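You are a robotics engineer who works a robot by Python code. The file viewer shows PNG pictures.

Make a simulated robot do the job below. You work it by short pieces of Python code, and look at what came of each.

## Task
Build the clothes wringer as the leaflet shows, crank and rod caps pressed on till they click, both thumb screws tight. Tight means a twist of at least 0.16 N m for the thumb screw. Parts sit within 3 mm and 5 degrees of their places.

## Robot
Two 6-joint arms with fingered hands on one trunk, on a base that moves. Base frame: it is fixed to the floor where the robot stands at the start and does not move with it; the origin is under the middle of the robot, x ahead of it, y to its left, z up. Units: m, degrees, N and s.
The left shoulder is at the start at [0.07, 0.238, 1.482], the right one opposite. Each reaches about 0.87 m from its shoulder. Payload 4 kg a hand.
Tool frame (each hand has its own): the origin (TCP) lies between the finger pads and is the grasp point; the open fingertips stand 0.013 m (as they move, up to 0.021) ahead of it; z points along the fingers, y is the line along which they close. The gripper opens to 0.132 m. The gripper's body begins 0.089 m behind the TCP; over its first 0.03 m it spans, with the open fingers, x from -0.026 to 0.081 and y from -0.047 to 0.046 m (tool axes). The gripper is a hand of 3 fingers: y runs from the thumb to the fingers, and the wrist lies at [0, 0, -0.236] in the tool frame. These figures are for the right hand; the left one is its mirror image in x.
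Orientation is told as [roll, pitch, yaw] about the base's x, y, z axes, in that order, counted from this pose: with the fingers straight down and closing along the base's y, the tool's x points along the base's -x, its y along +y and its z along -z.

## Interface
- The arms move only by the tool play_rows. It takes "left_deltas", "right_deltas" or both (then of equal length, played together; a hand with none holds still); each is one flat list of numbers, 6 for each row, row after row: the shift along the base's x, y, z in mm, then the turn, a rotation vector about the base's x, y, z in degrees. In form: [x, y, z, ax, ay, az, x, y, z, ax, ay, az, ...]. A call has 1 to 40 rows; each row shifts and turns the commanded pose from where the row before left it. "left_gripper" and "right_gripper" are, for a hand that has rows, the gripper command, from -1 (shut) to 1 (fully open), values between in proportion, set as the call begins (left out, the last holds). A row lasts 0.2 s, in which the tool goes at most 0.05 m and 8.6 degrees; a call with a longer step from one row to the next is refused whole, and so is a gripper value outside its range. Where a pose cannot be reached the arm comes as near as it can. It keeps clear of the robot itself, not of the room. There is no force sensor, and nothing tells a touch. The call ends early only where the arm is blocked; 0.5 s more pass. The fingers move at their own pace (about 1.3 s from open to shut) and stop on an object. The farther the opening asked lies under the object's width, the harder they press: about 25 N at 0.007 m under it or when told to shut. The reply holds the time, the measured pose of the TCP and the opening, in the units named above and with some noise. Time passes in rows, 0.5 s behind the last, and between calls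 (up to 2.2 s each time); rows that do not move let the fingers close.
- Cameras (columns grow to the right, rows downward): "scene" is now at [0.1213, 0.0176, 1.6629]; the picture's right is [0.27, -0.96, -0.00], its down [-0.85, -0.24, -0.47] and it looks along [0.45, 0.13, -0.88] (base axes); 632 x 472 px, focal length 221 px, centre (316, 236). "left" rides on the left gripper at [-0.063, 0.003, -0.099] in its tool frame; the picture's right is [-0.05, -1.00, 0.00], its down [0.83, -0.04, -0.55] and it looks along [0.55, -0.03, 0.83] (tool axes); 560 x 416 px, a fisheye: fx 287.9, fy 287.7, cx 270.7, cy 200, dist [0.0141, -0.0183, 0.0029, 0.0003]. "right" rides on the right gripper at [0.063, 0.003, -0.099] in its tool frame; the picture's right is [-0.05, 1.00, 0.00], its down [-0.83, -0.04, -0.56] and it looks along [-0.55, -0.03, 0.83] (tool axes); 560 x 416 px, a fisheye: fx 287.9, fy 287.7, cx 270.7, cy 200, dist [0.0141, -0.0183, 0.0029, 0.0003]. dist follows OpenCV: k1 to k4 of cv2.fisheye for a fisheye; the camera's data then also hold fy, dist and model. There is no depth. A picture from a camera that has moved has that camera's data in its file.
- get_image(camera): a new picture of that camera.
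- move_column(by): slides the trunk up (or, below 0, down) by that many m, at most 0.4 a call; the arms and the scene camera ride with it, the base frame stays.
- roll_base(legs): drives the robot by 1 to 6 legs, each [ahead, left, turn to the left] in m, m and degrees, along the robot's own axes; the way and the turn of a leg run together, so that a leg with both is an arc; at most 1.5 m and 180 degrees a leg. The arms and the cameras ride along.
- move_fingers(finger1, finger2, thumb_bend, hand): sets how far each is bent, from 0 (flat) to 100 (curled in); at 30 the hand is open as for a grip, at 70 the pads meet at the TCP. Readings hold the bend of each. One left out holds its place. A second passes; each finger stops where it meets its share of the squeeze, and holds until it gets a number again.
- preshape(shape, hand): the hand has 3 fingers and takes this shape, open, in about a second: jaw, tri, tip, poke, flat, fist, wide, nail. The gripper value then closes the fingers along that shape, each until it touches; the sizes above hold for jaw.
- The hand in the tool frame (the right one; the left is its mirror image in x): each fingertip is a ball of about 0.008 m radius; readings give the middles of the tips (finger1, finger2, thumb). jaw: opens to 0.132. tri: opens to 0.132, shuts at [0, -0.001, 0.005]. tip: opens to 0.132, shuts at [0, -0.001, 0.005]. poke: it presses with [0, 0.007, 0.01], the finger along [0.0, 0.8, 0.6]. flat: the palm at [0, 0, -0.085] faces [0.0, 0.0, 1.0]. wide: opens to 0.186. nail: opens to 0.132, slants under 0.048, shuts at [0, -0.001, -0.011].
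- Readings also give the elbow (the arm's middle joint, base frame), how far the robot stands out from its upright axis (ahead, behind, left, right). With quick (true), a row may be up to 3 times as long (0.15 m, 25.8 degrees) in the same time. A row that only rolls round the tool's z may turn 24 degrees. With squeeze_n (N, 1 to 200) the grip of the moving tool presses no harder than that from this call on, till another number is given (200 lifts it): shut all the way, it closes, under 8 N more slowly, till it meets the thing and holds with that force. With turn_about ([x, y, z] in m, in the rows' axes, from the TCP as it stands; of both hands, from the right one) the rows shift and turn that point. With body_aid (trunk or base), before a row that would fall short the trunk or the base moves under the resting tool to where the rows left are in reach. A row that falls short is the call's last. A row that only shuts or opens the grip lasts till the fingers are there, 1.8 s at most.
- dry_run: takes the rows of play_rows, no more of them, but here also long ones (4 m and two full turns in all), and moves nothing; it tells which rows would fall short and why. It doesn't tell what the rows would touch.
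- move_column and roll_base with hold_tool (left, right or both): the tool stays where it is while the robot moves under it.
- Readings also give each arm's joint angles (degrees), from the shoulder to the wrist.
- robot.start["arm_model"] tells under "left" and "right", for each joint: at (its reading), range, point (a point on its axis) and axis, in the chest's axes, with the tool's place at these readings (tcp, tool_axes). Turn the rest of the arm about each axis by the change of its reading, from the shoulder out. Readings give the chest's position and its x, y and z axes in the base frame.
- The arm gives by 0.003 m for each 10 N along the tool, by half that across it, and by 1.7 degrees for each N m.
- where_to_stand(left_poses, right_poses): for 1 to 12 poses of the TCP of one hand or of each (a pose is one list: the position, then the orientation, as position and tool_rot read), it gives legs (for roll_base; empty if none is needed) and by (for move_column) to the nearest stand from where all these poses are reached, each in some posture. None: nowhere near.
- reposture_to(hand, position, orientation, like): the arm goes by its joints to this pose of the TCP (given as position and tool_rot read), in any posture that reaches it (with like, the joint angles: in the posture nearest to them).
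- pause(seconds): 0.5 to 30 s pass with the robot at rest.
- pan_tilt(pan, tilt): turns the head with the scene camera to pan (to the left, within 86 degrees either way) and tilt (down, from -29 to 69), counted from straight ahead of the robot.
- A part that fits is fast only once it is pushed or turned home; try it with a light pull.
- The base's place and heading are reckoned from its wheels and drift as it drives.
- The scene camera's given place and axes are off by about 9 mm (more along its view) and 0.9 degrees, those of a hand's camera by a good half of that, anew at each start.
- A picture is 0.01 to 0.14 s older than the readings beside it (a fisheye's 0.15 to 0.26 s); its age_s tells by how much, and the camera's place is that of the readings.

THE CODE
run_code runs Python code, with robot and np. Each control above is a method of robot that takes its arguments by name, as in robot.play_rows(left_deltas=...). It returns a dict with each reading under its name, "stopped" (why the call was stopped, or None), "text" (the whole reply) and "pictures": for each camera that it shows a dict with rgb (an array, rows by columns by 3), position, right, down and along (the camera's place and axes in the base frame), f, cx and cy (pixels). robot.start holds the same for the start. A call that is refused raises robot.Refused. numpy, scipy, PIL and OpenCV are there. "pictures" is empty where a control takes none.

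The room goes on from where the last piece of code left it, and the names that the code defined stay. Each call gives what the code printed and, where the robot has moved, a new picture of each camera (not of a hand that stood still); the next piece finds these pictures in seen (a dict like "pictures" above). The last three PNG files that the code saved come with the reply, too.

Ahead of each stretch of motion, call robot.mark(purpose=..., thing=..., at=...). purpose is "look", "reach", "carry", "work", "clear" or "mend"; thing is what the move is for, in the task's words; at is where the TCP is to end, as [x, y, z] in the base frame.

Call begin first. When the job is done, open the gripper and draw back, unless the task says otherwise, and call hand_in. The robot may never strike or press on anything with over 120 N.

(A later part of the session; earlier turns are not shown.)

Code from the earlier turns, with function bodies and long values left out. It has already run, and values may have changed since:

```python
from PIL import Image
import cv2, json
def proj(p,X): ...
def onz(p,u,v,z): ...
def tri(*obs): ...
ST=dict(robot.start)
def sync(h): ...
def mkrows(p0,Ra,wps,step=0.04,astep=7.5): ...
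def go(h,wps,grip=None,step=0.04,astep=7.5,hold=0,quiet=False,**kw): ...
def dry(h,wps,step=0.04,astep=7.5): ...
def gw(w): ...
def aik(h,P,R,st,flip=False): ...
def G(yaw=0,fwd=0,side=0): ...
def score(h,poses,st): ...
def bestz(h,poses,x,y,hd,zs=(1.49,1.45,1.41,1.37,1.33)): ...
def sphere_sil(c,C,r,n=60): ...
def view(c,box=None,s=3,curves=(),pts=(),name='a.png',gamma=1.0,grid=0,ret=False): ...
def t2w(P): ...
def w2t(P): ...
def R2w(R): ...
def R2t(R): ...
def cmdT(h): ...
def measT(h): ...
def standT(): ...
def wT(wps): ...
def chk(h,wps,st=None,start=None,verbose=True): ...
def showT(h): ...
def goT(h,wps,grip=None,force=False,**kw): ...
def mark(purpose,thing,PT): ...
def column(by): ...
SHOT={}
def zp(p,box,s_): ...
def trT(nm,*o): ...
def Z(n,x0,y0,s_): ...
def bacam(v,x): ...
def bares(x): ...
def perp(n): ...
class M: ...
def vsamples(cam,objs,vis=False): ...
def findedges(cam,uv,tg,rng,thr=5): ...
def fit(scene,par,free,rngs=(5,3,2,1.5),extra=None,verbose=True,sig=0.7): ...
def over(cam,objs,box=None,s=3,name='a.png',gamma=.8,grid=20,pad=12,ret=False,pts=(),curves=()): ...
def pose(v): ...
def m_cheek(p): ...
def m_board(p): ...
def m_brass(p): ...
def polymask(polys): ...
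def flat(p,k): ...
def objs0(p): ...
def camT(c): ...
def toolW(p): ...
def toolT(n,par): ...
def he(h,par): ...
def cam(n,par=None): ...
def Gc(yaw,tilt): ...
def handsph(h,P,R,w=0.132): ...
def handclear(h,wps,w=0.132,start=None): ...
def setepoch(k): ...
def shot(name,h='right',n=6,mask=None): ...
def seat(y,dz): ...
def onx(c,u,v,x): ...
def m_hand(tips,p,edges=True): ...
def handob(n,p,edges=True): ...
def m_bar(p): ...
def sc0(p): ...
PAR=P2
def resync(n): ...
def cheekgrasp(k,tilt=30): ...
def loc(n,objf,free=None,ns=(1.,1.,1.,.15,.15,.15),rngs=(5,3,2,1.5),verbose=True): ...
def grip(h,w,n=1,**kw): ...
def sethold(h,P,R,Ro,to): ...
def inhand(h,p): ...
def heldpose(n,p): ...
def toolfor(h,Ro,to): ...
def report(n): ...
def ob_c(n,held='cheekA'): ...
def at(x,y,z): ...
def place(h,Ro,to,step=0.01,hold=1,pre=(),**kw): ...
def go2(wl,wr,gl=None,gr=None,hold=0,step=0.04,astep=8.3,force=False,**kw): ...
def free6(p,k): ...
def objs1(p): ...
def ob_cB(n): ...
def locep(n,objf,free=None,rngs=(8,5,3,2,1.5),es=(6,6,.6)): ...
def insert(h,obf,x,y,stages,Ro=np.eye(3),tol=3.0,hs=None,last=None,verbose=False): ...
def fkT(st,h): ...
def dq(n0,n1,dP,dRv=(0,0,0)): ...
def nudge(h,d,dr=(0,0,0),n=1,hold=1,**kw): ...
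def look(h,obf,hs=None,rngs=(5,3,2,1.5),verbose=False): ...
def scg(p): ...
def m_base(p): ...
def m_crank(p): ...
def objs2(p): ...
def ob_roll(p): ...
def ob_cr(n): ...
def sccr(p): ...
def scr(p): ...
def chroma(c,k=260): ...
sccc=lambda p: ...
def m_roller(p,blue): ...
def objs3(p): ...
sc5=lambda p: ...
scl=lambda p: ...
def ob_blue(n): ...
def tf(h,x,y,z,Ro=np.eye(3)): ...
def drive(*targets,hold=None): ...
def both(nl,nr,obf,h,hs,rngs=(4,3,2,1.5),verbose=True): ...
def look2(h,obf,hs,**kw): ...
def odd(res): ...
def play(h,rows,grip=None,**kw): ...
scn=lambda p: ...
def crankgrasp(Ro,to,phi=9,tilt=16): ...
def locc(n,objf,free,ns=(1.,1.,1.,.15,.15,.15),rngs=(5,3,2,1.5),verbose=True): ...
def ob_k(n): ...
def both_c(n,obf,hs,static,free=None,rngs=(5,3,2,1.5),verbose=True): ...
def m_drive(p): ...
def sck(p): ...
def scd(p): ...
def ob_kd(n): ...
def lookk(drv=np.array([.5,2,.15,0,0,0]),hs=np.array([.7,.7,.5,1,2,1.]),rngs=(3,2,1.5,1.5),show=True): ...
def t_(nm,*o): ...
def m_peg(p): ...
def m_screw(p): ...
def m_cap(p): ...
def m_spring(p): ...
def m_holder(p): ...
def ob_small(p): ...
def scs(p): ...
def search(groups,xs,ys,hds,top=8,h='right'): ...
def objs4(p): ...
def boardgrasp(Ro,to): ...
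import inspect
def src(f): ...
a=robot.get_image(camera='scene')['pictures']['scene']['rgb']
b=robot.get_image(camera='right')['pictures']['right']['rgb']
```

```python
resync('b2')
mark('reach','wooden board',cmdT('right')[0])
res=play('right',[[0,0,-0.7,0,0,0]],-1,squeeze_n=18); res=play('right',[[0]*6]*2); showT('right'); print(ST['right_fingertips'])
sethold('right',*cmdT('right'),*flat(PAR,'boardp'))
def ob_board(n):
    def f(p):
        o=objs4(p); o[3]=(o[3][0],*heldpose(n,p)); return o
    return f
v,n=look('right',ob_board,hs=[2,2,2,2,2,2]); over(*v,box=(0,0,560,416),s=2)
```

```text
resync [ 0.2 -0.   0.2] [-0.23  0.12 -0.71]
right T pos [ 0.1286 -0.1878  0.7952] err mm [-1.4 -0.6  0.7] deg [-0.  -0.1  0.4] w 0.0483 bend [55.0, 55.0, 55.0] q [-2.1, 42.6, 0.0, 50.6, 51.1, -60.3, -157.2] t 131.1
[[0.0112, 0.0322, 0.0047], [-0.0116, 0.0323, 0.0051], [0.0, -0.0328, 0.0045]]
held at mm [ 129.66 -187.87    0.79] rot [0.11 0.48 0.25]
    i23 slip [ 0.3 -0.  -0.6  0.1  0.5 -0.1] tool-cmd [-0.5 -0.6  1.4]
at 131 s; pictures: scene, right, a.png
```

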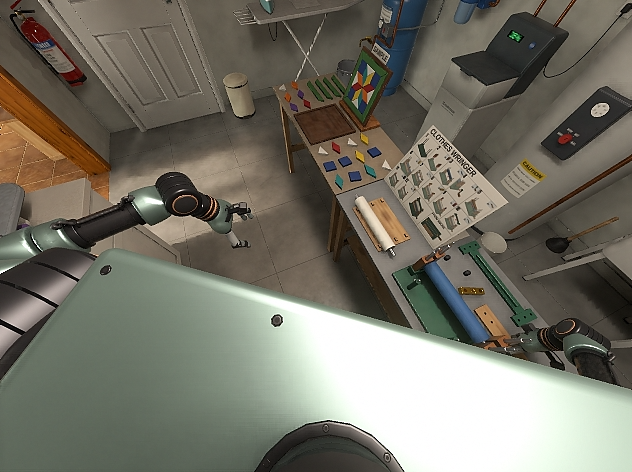

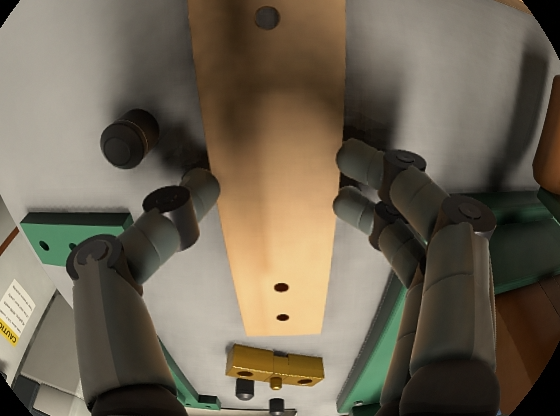

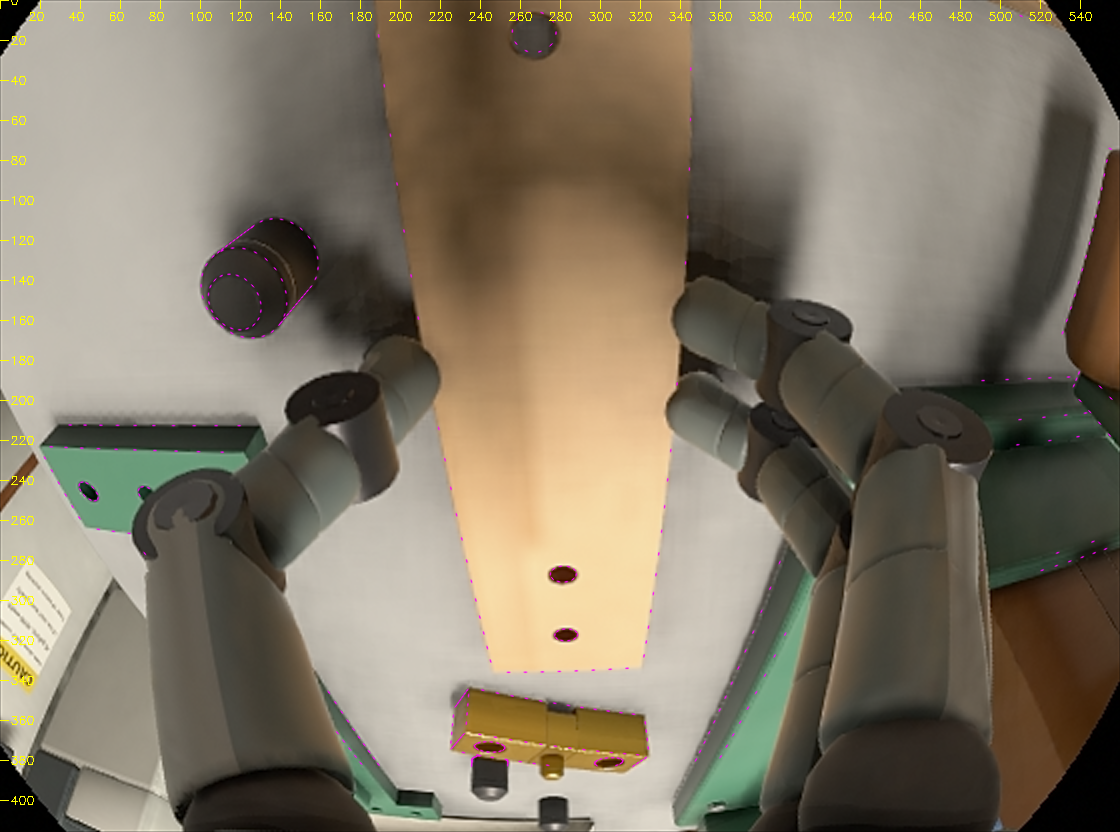

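```python
P,R=cmdT('right')
mark('carry','wooden board',tf('right',-77.9,0,107.3)[0])
goT('right',[(P+[0,0,0.016],R,0.008),(P+[0,0.005,0.05],R,0.02)],hold=1)
v,n=look('right',ob_board,hs=[2,2,2,2,2,2]); over(*v,box=(0,0,560,416),s=2)
```

```text
rows 4 min margin 15.5 at row 0 [  -2.   43.   51.   51.  -61. -157.] end q [  -9.   49.   63.   55.  -65. -149.] rod clearance 0.043 max joint step 5
right T pos [ 0.13   -0.1806  0.8461] err mm [0.  1.7 1.6] deg [-0.   0.   0.4] w 0.0412 bend [58.0, 58.0, 57.0] q [-9.8, 49.3, 0.0, 65.2, 55.5, -65.1, -148.1] t 132.4
held at mm [ 131.19 -180.13   49.55] rot [ 0.64 -0.76  1.3 ]
    i24 slip [ 1.4  0.7 -0.2  0.5 -1.2  1. ] tool-cmd [-0.4  1.4  0.3]
at 132 s; pictures: scene, right, a.png
```

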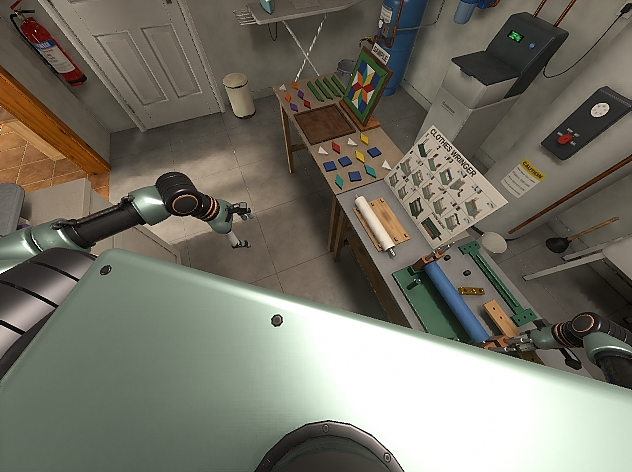

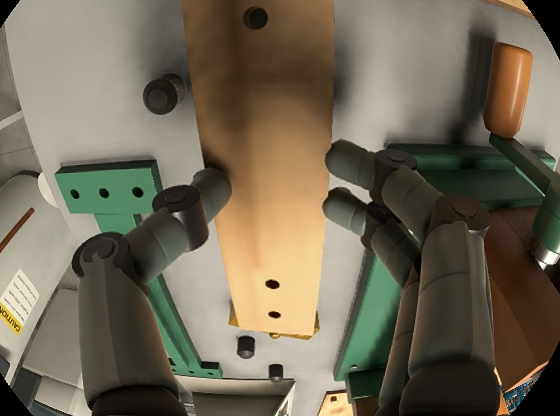

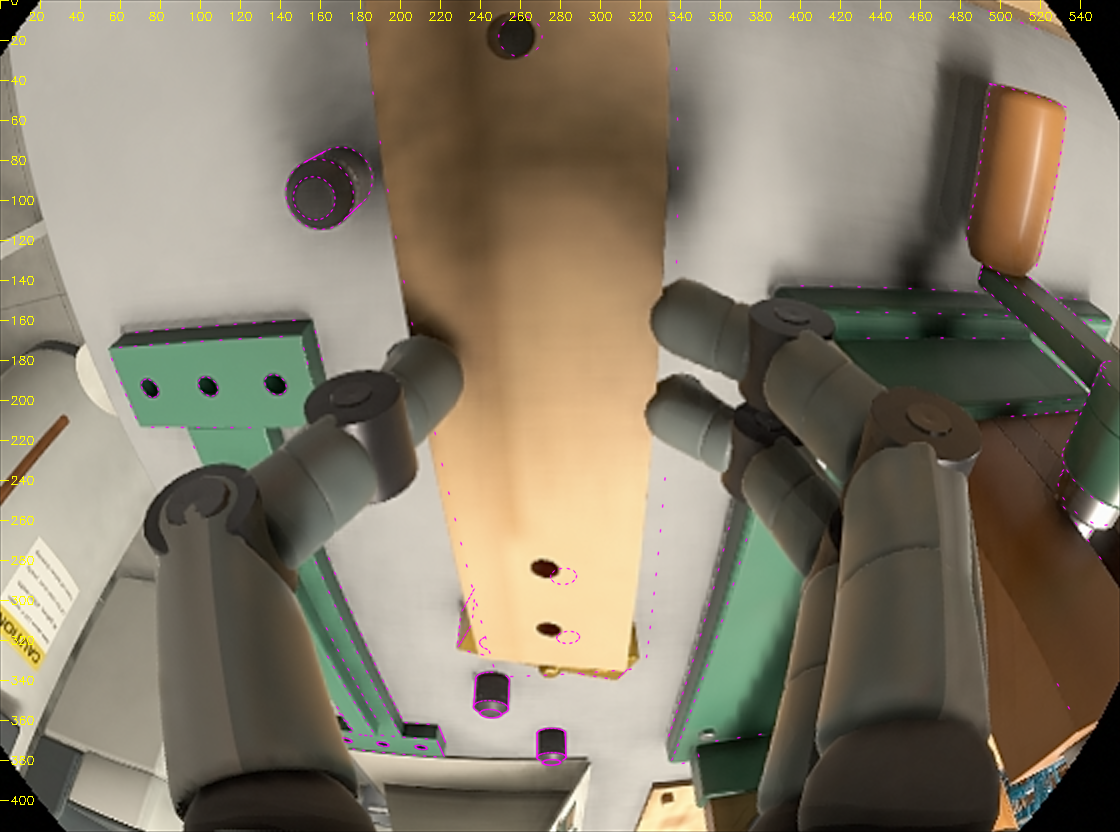

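```python
n='i24'
best=None
for ry in (-10,0,10,15):
    PAR['hd_right']=np.array([3.5,0,-1,0,ry,0.]); 
    v=loc(n,ob_board(n),{'hd_right':[5,3,5,4,15,4]},rngs=(10,7,5,3,2,1.5),verbose=True); report(n)
over(*v,box=(0,0,560,416),s=2)
print(ST['right_fingertips'])
```

```text
edges n:median px ['695:0.26']
   n_i24 [ 0.14 -1.02 -0.29 -0.06 -0.11 -0.48] +- [0.13 0.06 0.09 0.03 0.05 0.02]
   hd_right [ 3.74  0.98 -2.85 -0.16  7.06 -0.66] +- [0.09 0.16 0.32 0.19 0.86 0.07]
held at mm [ 133.32 -179.76   47.5 ] rot [-0.16  6.98 -0.27]
edges n:median px ['692:0.27']
   n_i24 [ 0.18 -1.02 -0.29 -0.06 -0.1  -0.47] +- [0.13 0.06 0.09 0.03 0.05 0.02]
   hd_right [ 3.72 -0.38 -2.37 -0.02  7.95 -0.61] +- [0.09 0.23 0.31 0.18 0.73 0.06]
held at mm [ 133.33 -181.12   47.98] rot [-0.02  7.87 -0.2 ]
edges n:median px ['692:0.27']
   n_i24 [ 0.14 -1.02 -0.3  -0.06 -0.11 -0.48] +- [0.13 0.06 0.09 0.03 0.05 0.02]
   hd_right [ 3.72 -0.39 -2.37 -0.01  7.95 -0.61] +- [0.09 0.24 0.31 0.18 0.73 0.06]
held at mm [ 133.3  -181.12   47.97] rot [-0.02  7.86 -0.21]
edges n:median px ['692:0.27']
   n_i24 [ 0.17 -1.02 -0.28 -0.06 -0.1  -0.47] +- [0.13 0.06 0.09 0.03 0.05 0.02]
   hd_right [ 3.72 -0.39 -2.36 -0.02  8.   -0.61] +- [0.09 0.23 0.31 0.18 0.74 0.06]
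held at mm [ 133.33 -181.12   48.  ] rot [-0.03  7.92 -0.21]
[[0.0125, 0.0276, 0.0043], [-0.0112, 0.0278, 0.0044], [-0.0007, -0.0277, 0.0025]]
at 132 s; pictures: a.png
```

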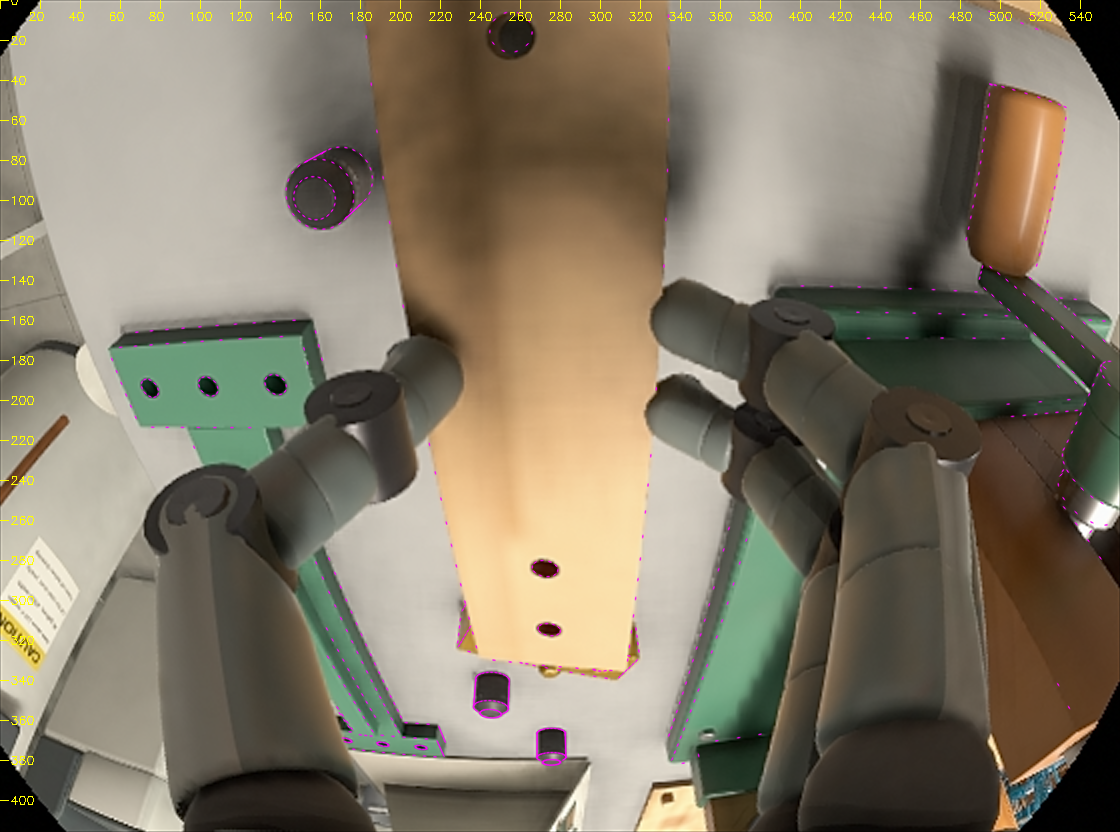

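```python
r=robot.get_image(camera='right'); print(r['text'][:600]); b=r['pictures']['right']['rgb']
Image.fromarray(cv2.resize(np.asarray(b),None,fx=2,fy=2,interpolation=cv2.INTER_CUBIC)).save('r.png')
```

```text
taken
at 132 s; pictures: r.png
```

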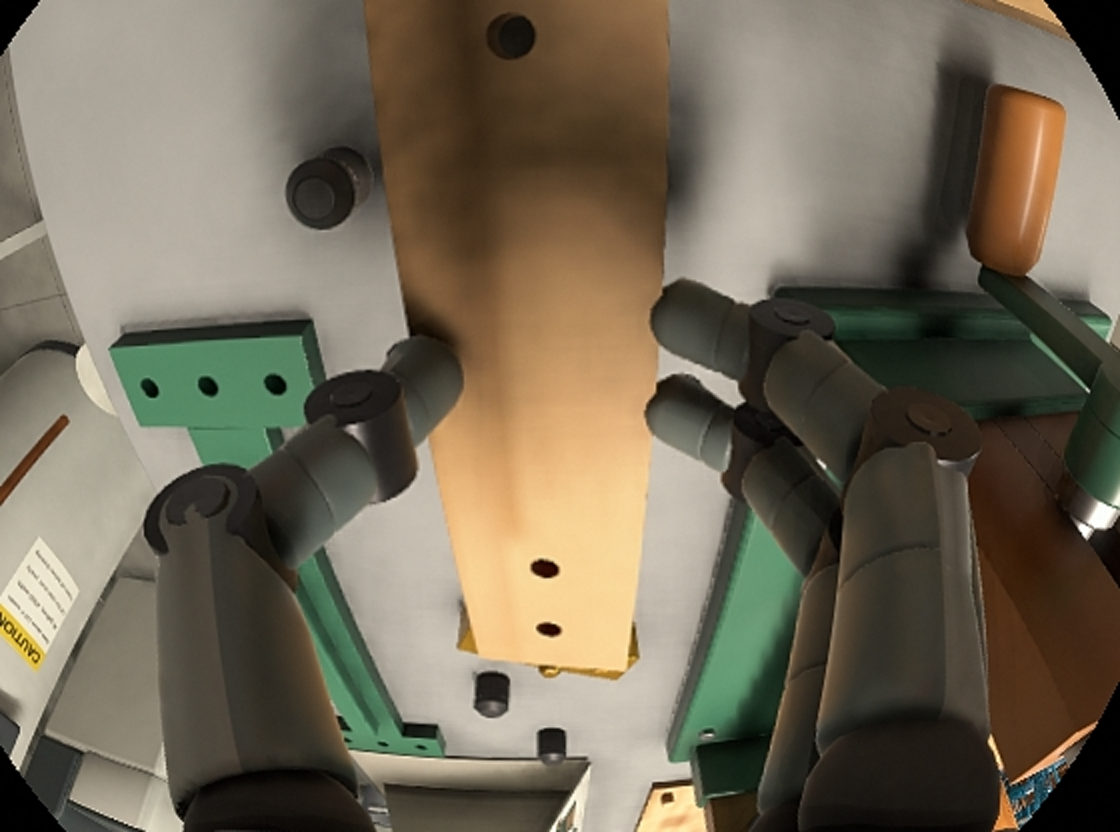

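```python
P,R=cmdT('right'); print(P,(P[2]-PAR['zt']/1000)*1000)
tgt=np.r_[P[0]-0.002,P[1],PAR['zt']/1000+0.0190]
mark('mend','wooden board',tgt)
goT('right',[(tgt+[0,0,0.012],R,0.018),(tgt,R,0.006)],hold=0)
r0=robot.get_image(camera='right')['pictures']['right']['rgb']
print(ST['right_fingertips'])
Image.fromarray(cv2.resize(np.asarray(r0),None,fx=2,fy=2,interpolation=cv2.INTER_CUBIC)).save('r.png')
```

```text
[ 0.13   -0.1823  0.8445] 63.234601894434974
rows 4 min margin 16.0 at row 3 [  -1.   42.   51.   50.  -61. -156.] end q [  -1.   42.   51.   50.  -61. -156.] rod clearance 0.038 max joint step 5
right T pos [ 0.1278 -0.1823  0.8009] err mm [-0.2 -0.   0.7] deg [ 0.1 -0.1  0.5] w 0.0412 bend [58.0, 58.0, 57.0] q [-3.2, 42.9, 0.0, 53.3, 50.9, -61.3, -155.3] t 133.7
[[0.0125, 0.0276, 0.0043], [-0.0112, 0.0278, 0.0044], [-0.0007, -0.0277, 0.0025]]
at 134 s; pictures: scene, right, r.png
```

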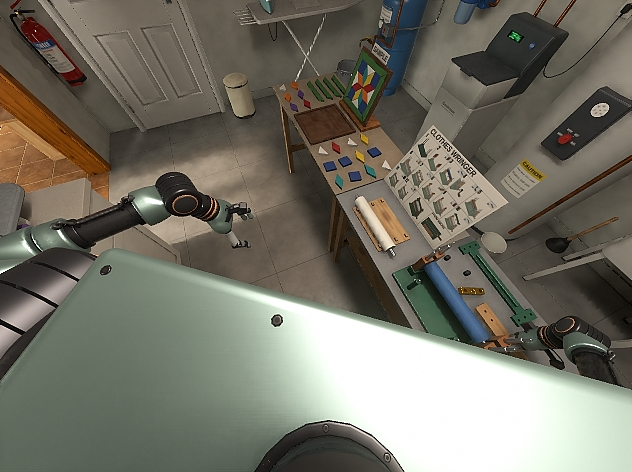

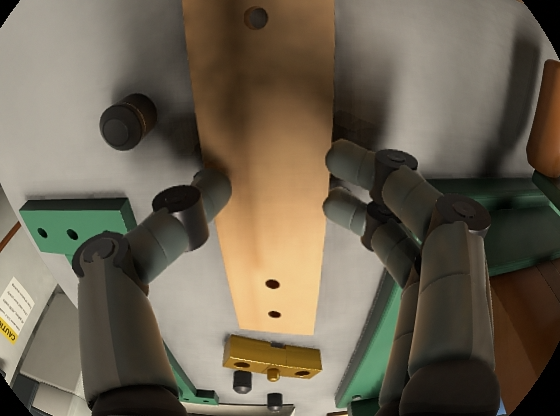

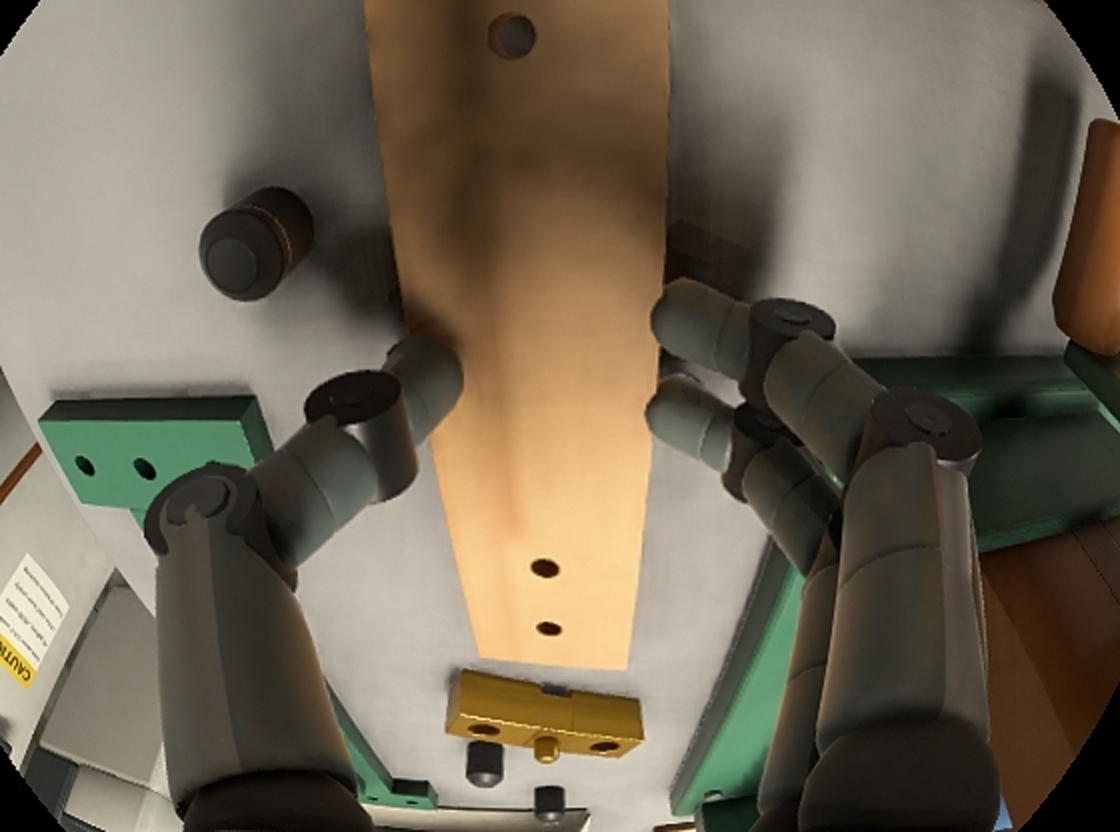

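```python
P,R=cmdT('right')
res=play('right',[[0]*6],gw(0.066))
tgt=np.r_[P[0]+0.003,P[1],PAR['zt']/1000+0.0114]
mark('mend','wooden board',tgt)
goT('right',[(np.r_[tgt[:2],P[2]-0.002],R,0.01),(tgt,R,0.004)],hold=1)
shot('b3','right'); PAR['boardp']=np.array([131.,-182,0])
v=loc('b3',objs4,{'boardp':[4,4,2]},rngs=(10,7,5,3,2,1.5)); over(*v,box=(0,0,560,416),s=2)
P,R=toolT('b3',PAR); Ro,to=flat(PAR,'boardp')
print('tool z',(P[2]-to[2])*1000,'tips in board frame',np.round(((np.array(SHOT['b3']['tips'])@R.T+P-to)@Ro)*1000,1), 'tool-cmd',(P-cmdT('right')[0])*1000)
```

```text
rows 3 min margin 13.7 at row 2 [   1.   41.   47.   49.  -60. -158.] end q [   1.   41.   47.   49.  -60. -158.] rod clearance 0.035 max joint step 1
right T pos [ 0.1293 -0.1833  0.7943] err mm [-1.7 -1.   1.7] deg [0.1 0.1 0.5] w 0.0658 bend [51.0, 50.0, 50.0] q [-0.7, 41.8, 0.0, 49.4, 50.1, -60.6, -157.6] t 136.1
edges n:median px ['360:0.31']
   n_b3 [ 0.75  0.99 -0.26  0.01 -0.13 -0.47] +- [0.11 0.08 0.11 0.05 0.05 0.04]
   boardp [ 131.54 -181.29   -0.07] +- [0.13 0.2  0.07]
tool z 12.16684253910194 tips in board frame [[-41.  -12.4   7.4]
 [-42.2  10.8   7.3]
 [ 40.5  -0.8   7.7]] tool-cmd [-0.7372  0.3228  0.7668]
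at 136 s; pictures: scene, right, a.png
```

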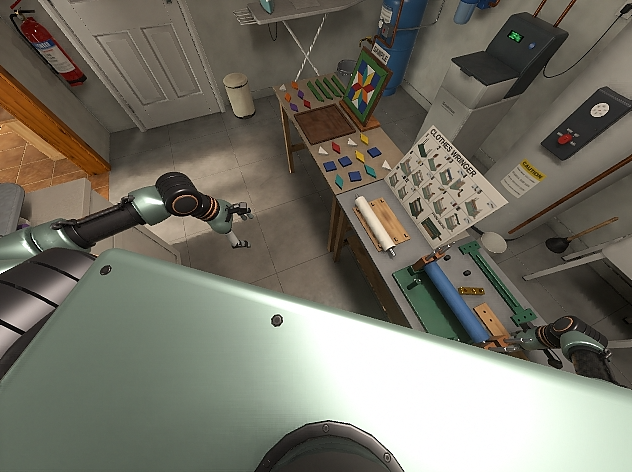

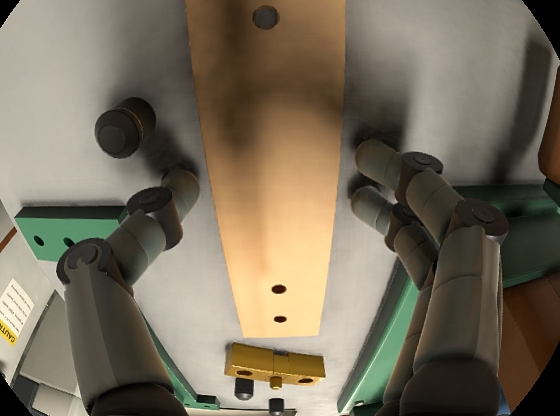

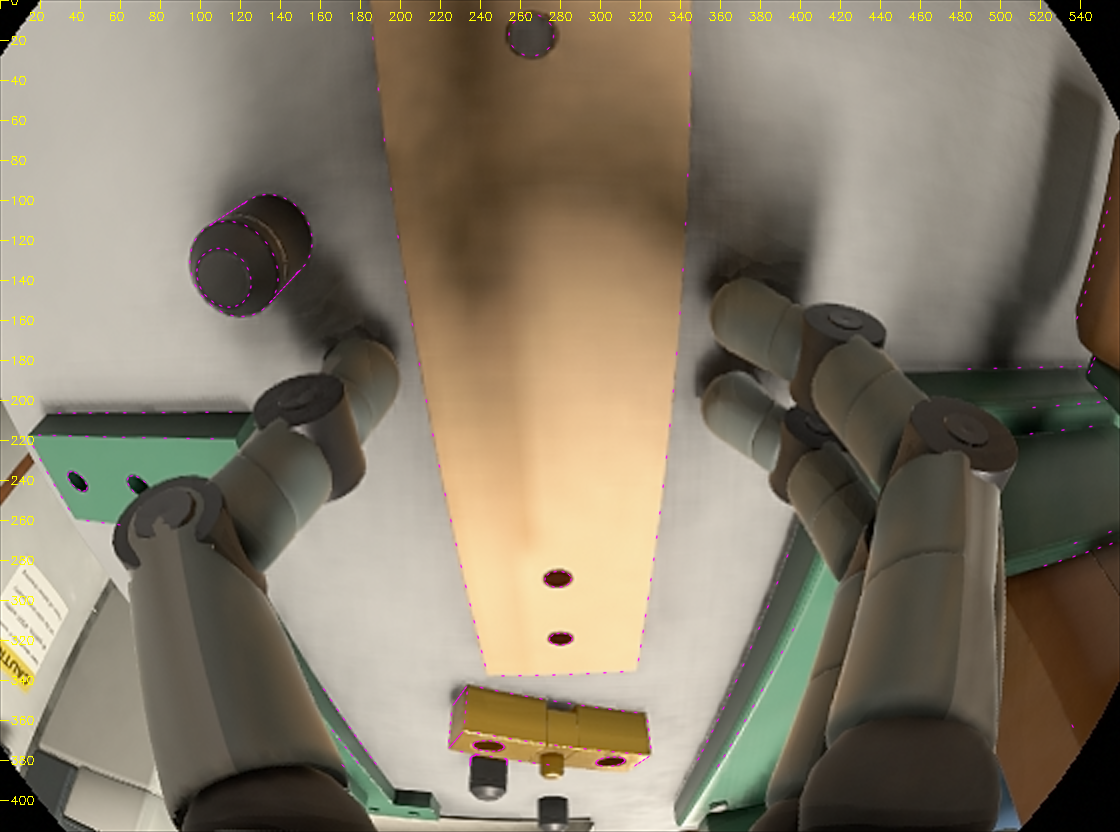

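```python
res=play('right',[[0,0,-0.8,0,0,0]],-1,squeeze_n=9); showT('right'); print(ST['right_fingertips'])
Pb,Rb=toolT('b3',PAR); sethold('right',Pb,Rb,*flat(PAR,'boardp'))
v,n=look('right',ob_board,hs=[2,2,2,2,3,2]); over(*v,box=(0,0,560,416),s=2)
```

```text
right T pos [ 0.1306 -0.1824  0.794 ] err mm [-0.5 -0.1  2.2] deg [ 0.1 -0.1  0.5] w 0.0559 bend [54.0, 53.0, 53.0] q [-0.7, 41.8, 0.0, 49.4, 50.1, -60.5, -157.6] t 136.8
[[0.0119, 0.0337, 0.0048], [-0.012, 0.0369, 0.0045], [-0.0004, -0.0365, 0.0044]]
held at mm [ 131.2  -180.69   -0.22] rot [-0.04 -0.34 -0.17]
    i25 slip [-0.6  0.5 -0.3 -0.  -0.3 -0.1] tool-cmd [-0.5  0.4  1.6]
at 137 s; pictures: scene, right, a.png
```

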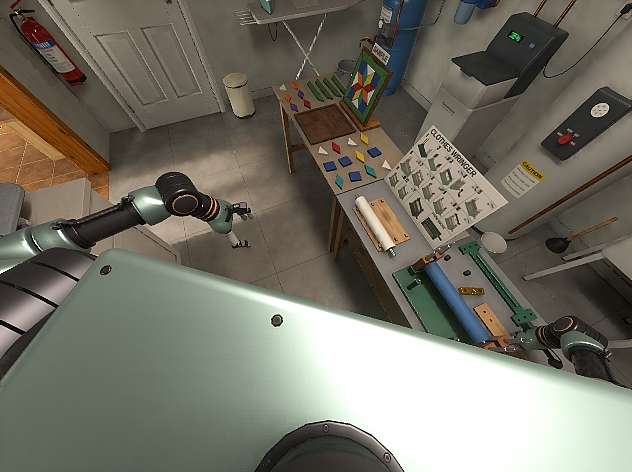

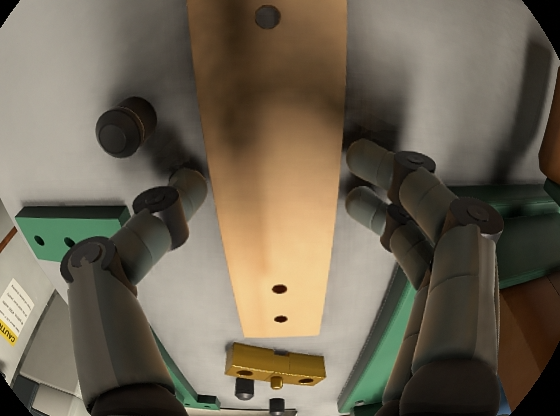

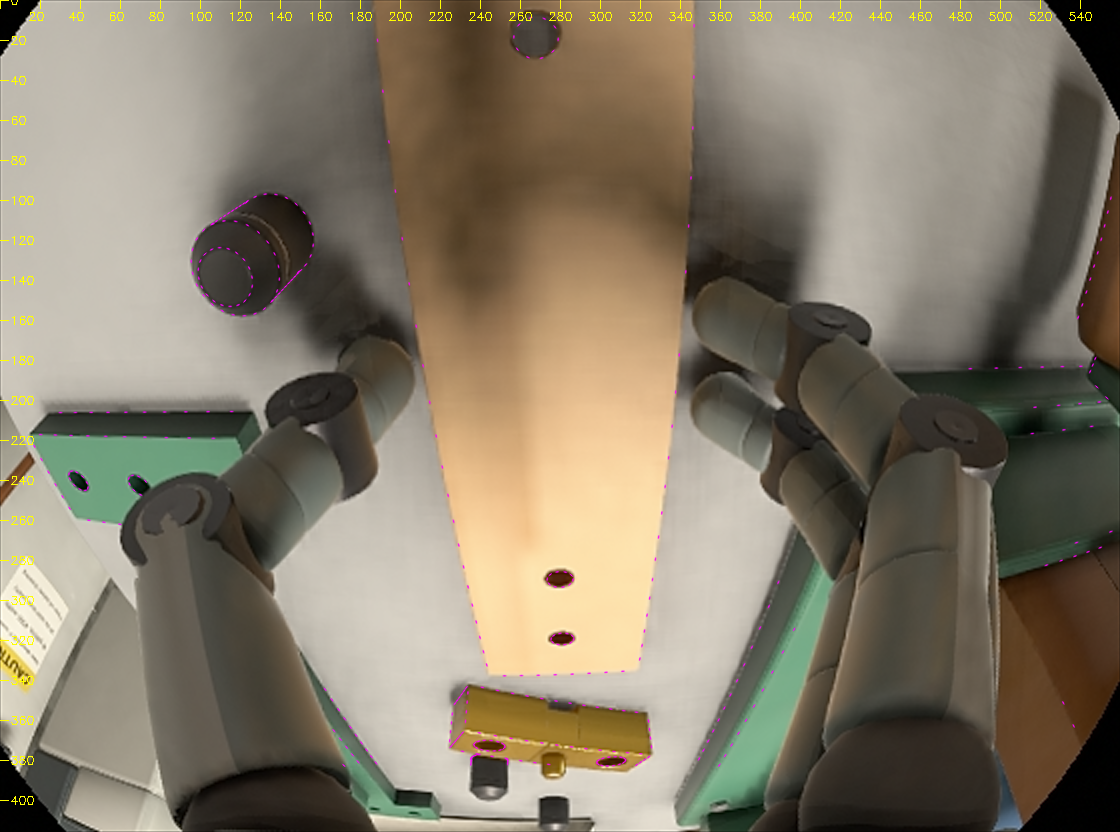

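```python
res=play('right',[[0]*6]*2); showT('right'); print(ST['right_fingertips'])
v,n=look('right',ob_board,hs=[2,2,2,2,3,2]); over(*v,box=(0,0,560,416),s=2)
```

```text
right T pos [ 0.1302 -0.1825  0.794 ] err mm [-0.8 -0.2  2.2] deg [0.1 0.3 0.3] w 0.0501 bend [55.0, 55.0, 54.0] q [-0.4, 41.8, 0.0, 49.1, 50.2, -60.7, -157.8] t 137.7
[[0.0117, 0.0335, 0.005], [-0.0119, 0.0329, 0.0049], [-0.0001, -0.0338, 0.0037]]
held at mm [ 131.23 -182.03   -0.22] rot [ 0.3  -0.36 -0.19]
    i26 slip [-0.1 -1.5 -0.   0.4 -0.2  0. ] tool-cmd [-0.3  0.6  1.7]
at 138 s; pictures: scene, right, a.png
```

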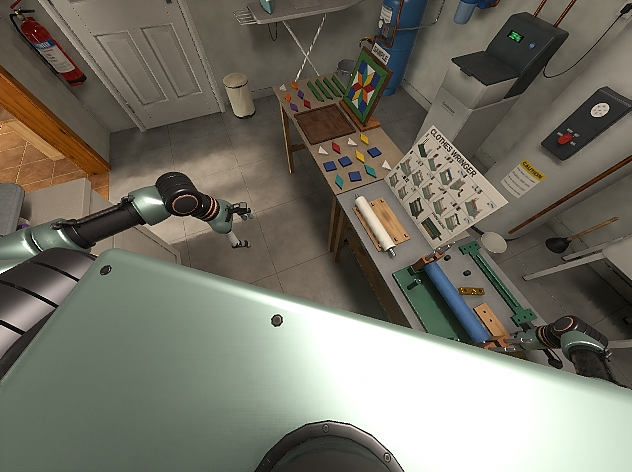

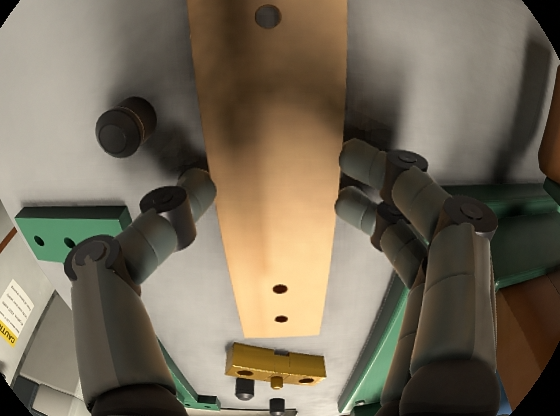

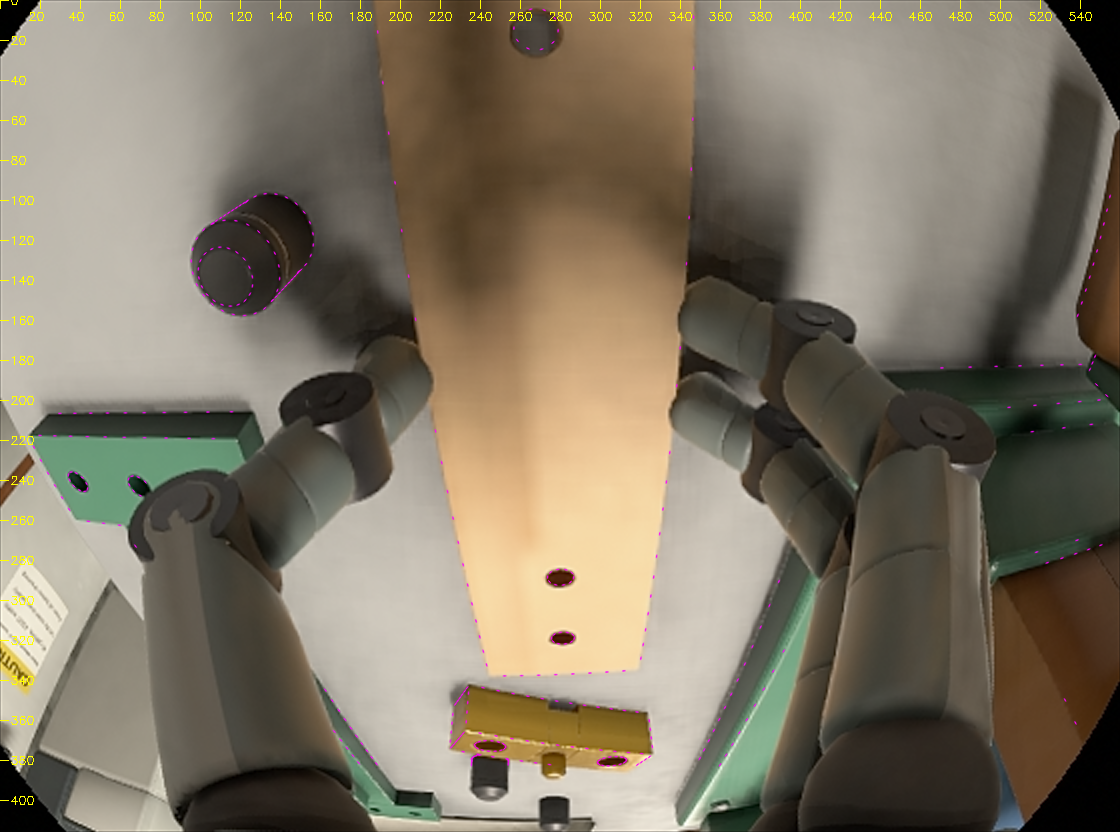

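```python
P,R=cmdT('right')
mark('carry','wooden board',tf('right',-77.9,0,107.3)[0])
goT('right',[(P+[0,0,0.016],R,0.008),(P+[0,0.004,0.045],R,0.015)],hold=1); print(ST['right_fingertips'])
v,n=look('right',ob_board,hs=[2,2,2,2,4,2],rngs=(8,5,3,2,1.5)); over(*v,box=(0,0,560,416),s=2)
```

```text
rows 4 min margin 15.1 at row 0 [  -0.   42.   50.   50.  -61. -157.] end q [  -7.   47.   61.   54.  -65. -150.] rod clearance 0.040 max joint step 5
right T pos [ 0.1302 -0.1777  0.8347] err mm [-0.8  0.6 -2.1] deg [0.1 0.  0.5] w 0.0504 bend [55.0, 55.0, 55.0] q [-7.8, 47.3, 0.0, 62.6, 53.8, -64.8, -149.6] t 139.2
[[0.0117, 0.0335, 0.005], [-0.0119, 0.0329, 0.0049], [-0.0001, -0.0338, 0.0037]]
held at mm [ 130.13 -177.11   41.02] rot [ 0.1  -0.73 -0.19]
    i27 slip [-0.1  1.   0.5 -0.1 -0.2  0.1] tool-cmd [-1.3  0.6 -2.6]
at 139 s; pictures: scene, right, a.png
```

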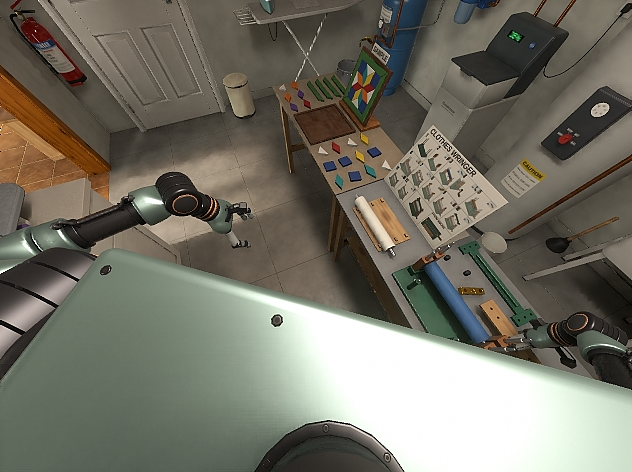

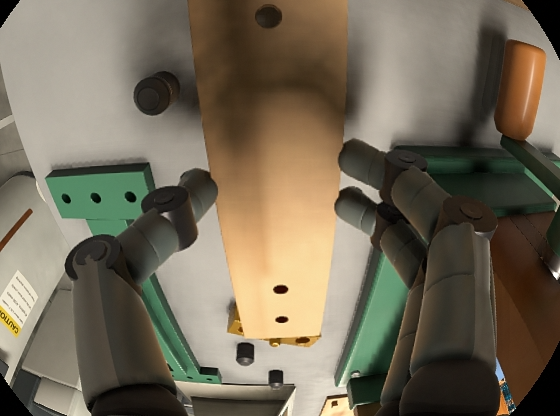

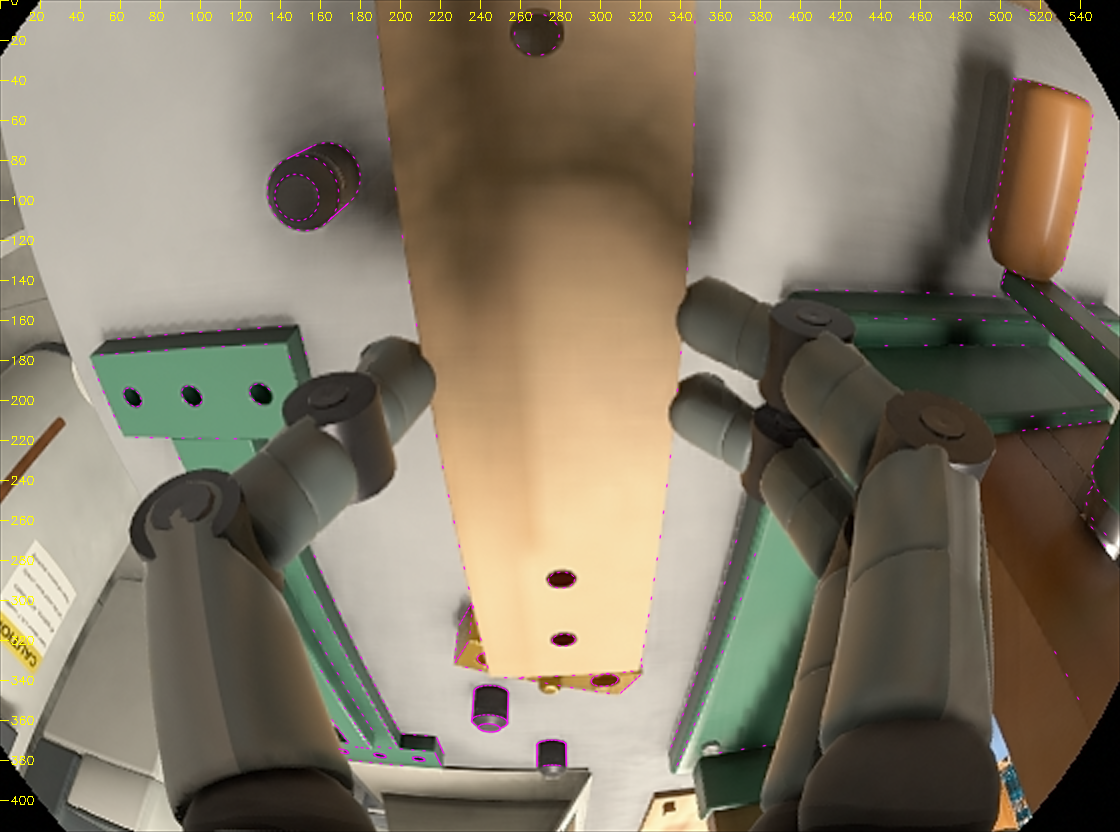

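```python
wps=[tf('right',*p) for p in [(128,-135,95),(118,-70,140),(100,-18,160),(66,0,165),(0,0,162),(-55,0,152),(-77.9,0,138)]]+[tf('right',-77.9,0,126)+(0.008,)]
chk('right',wps); handclear('right',wps,0.05)
goT('right',wps,hold=3)
v,n=look('right',ob_board,hs=[1,1,1,1,2,1],rngs=(8,5,3,2,1.5),verbose=True); over(*v,box=(0,0,560,416),s=2)
```

```text
rows 14 min margin 16.9 at row 10 [ -13.   30.  113.   30.  -98. -116.] end q [ -15.   24.  112.   24.  -96. -118.] rod clearance 0.072 max joint step 7
hand-rod clearance (np.float64(0.0331), 7, array([ 0.126, -0.125,  0.896]))
rows 14 min margin 16.9 at row 10 [ -13.   30.  113.   30.  -98. -116.] end q [ -15.   24.  112.   24.  -96. -118.] rod clearance 0.072 max joint step 7
right T pos [-0.0803  0.001   0.9192] err mm [-2.1  1.6 -0.1] deg [-0.1  0.2  0.8] w 0.0503 bend [55.0, 55.0, 55.0] q [-15.4, 23.7, 0.0, 113.2, 23.8, -96.6, -118.8] t 142.7
edges n:median px ['527:0.18']
   n_i28 [ 3.11  0.76  0.05  0.22 -0.14 -0.44] +- [0.11 0.23 0.16 0.06 0.03 0.03]
   hd_right [-0.87 -0.9   0.04  0.37 -0.45 -0.  ] +- [0.07 0.16 0.21 0.15 0.85 0.06]
held at mm [-76.53   1.73 125.88] rot [0.38 0.3  0.35]
    i28 slip [-0.  -0.9 -0.1  0.2  0.2 -0. ] tool-cmd [ 1.4  2.6 -0. ]
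at 143 s; pictures: scene, right, a.png
```

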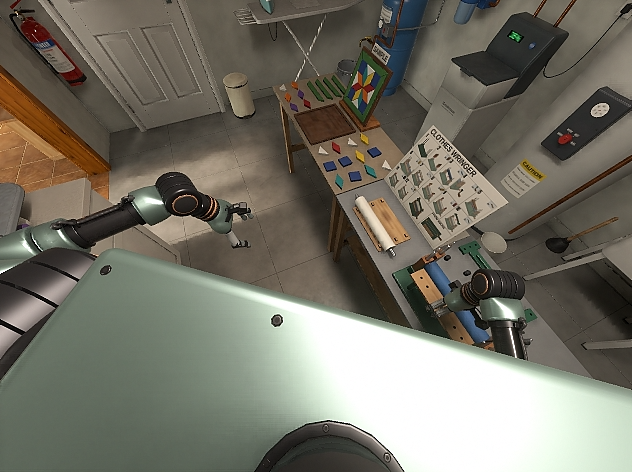

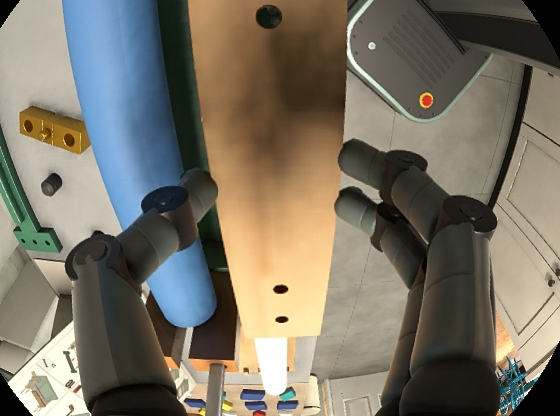

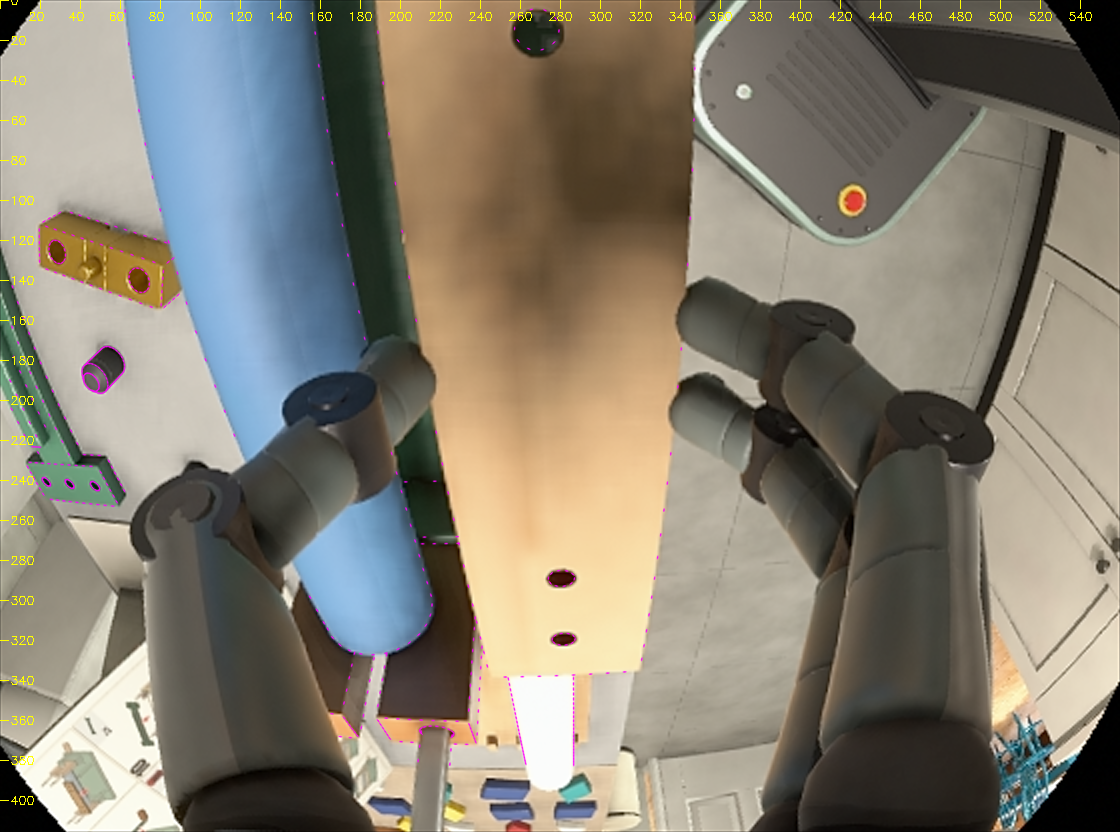

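```python
def m_board(p):
    a,b,t,h1,h2,hr=p['board']; m=M(); m.Box((-b,-a,0),(b,a,t),(14,30,0))
    for y,k in((-h1,20),(-h2,48),(h2,24),(h1,20)): m.Cir((0,y,t),(0,0,1),hr,k)
    return m
n='i28'
v=loc(n,ob_board(n),{'hd_right':[1,1,1,1,2,1]},ns=(3,3,3,.3,.3,.5),rngs=(4,3,2,1.5)); report(n)
a=over(*v,box=(235,0,305,45),s=8,ret=True,gamma=.5); b=over(*v,box=(235,275,335,345),s=8,ret=True); c=over(*v,box=(140,230,260,416),s=5,ret=True,gamma=.5)
H=max(a.shape[0]+b.shape[0],c.shape[0]); im=np.zeros((H,800+c.shape[1],3),np.uint8); im[:a.shape[0],:a.shape[1]]=a; im[a.shape[0]:a.shape[0]+b.shape[0],:b.shape[1]]=b; im[:c.shape[0],800:]=c
Image.fromarray(im).save('a.png')
```

```text
edges n:median px ['587:0.20']
   n_i28 [ 3.13  0.75 -0.    0.24 -0.14 -0.44] +- [0.11 0.24 0.17 0.06 0.03 0.03]
   hd_right [-0.87 -0.93 -0.11  0.42 -0.39 -0.03] +- [0.06 0.09 0.17 0.12 0.59 0.05]
held at mm [-76.52   1.69 125.68] rot [0.46 0.36 0.32]
at 143 s; pictures: a.png
```

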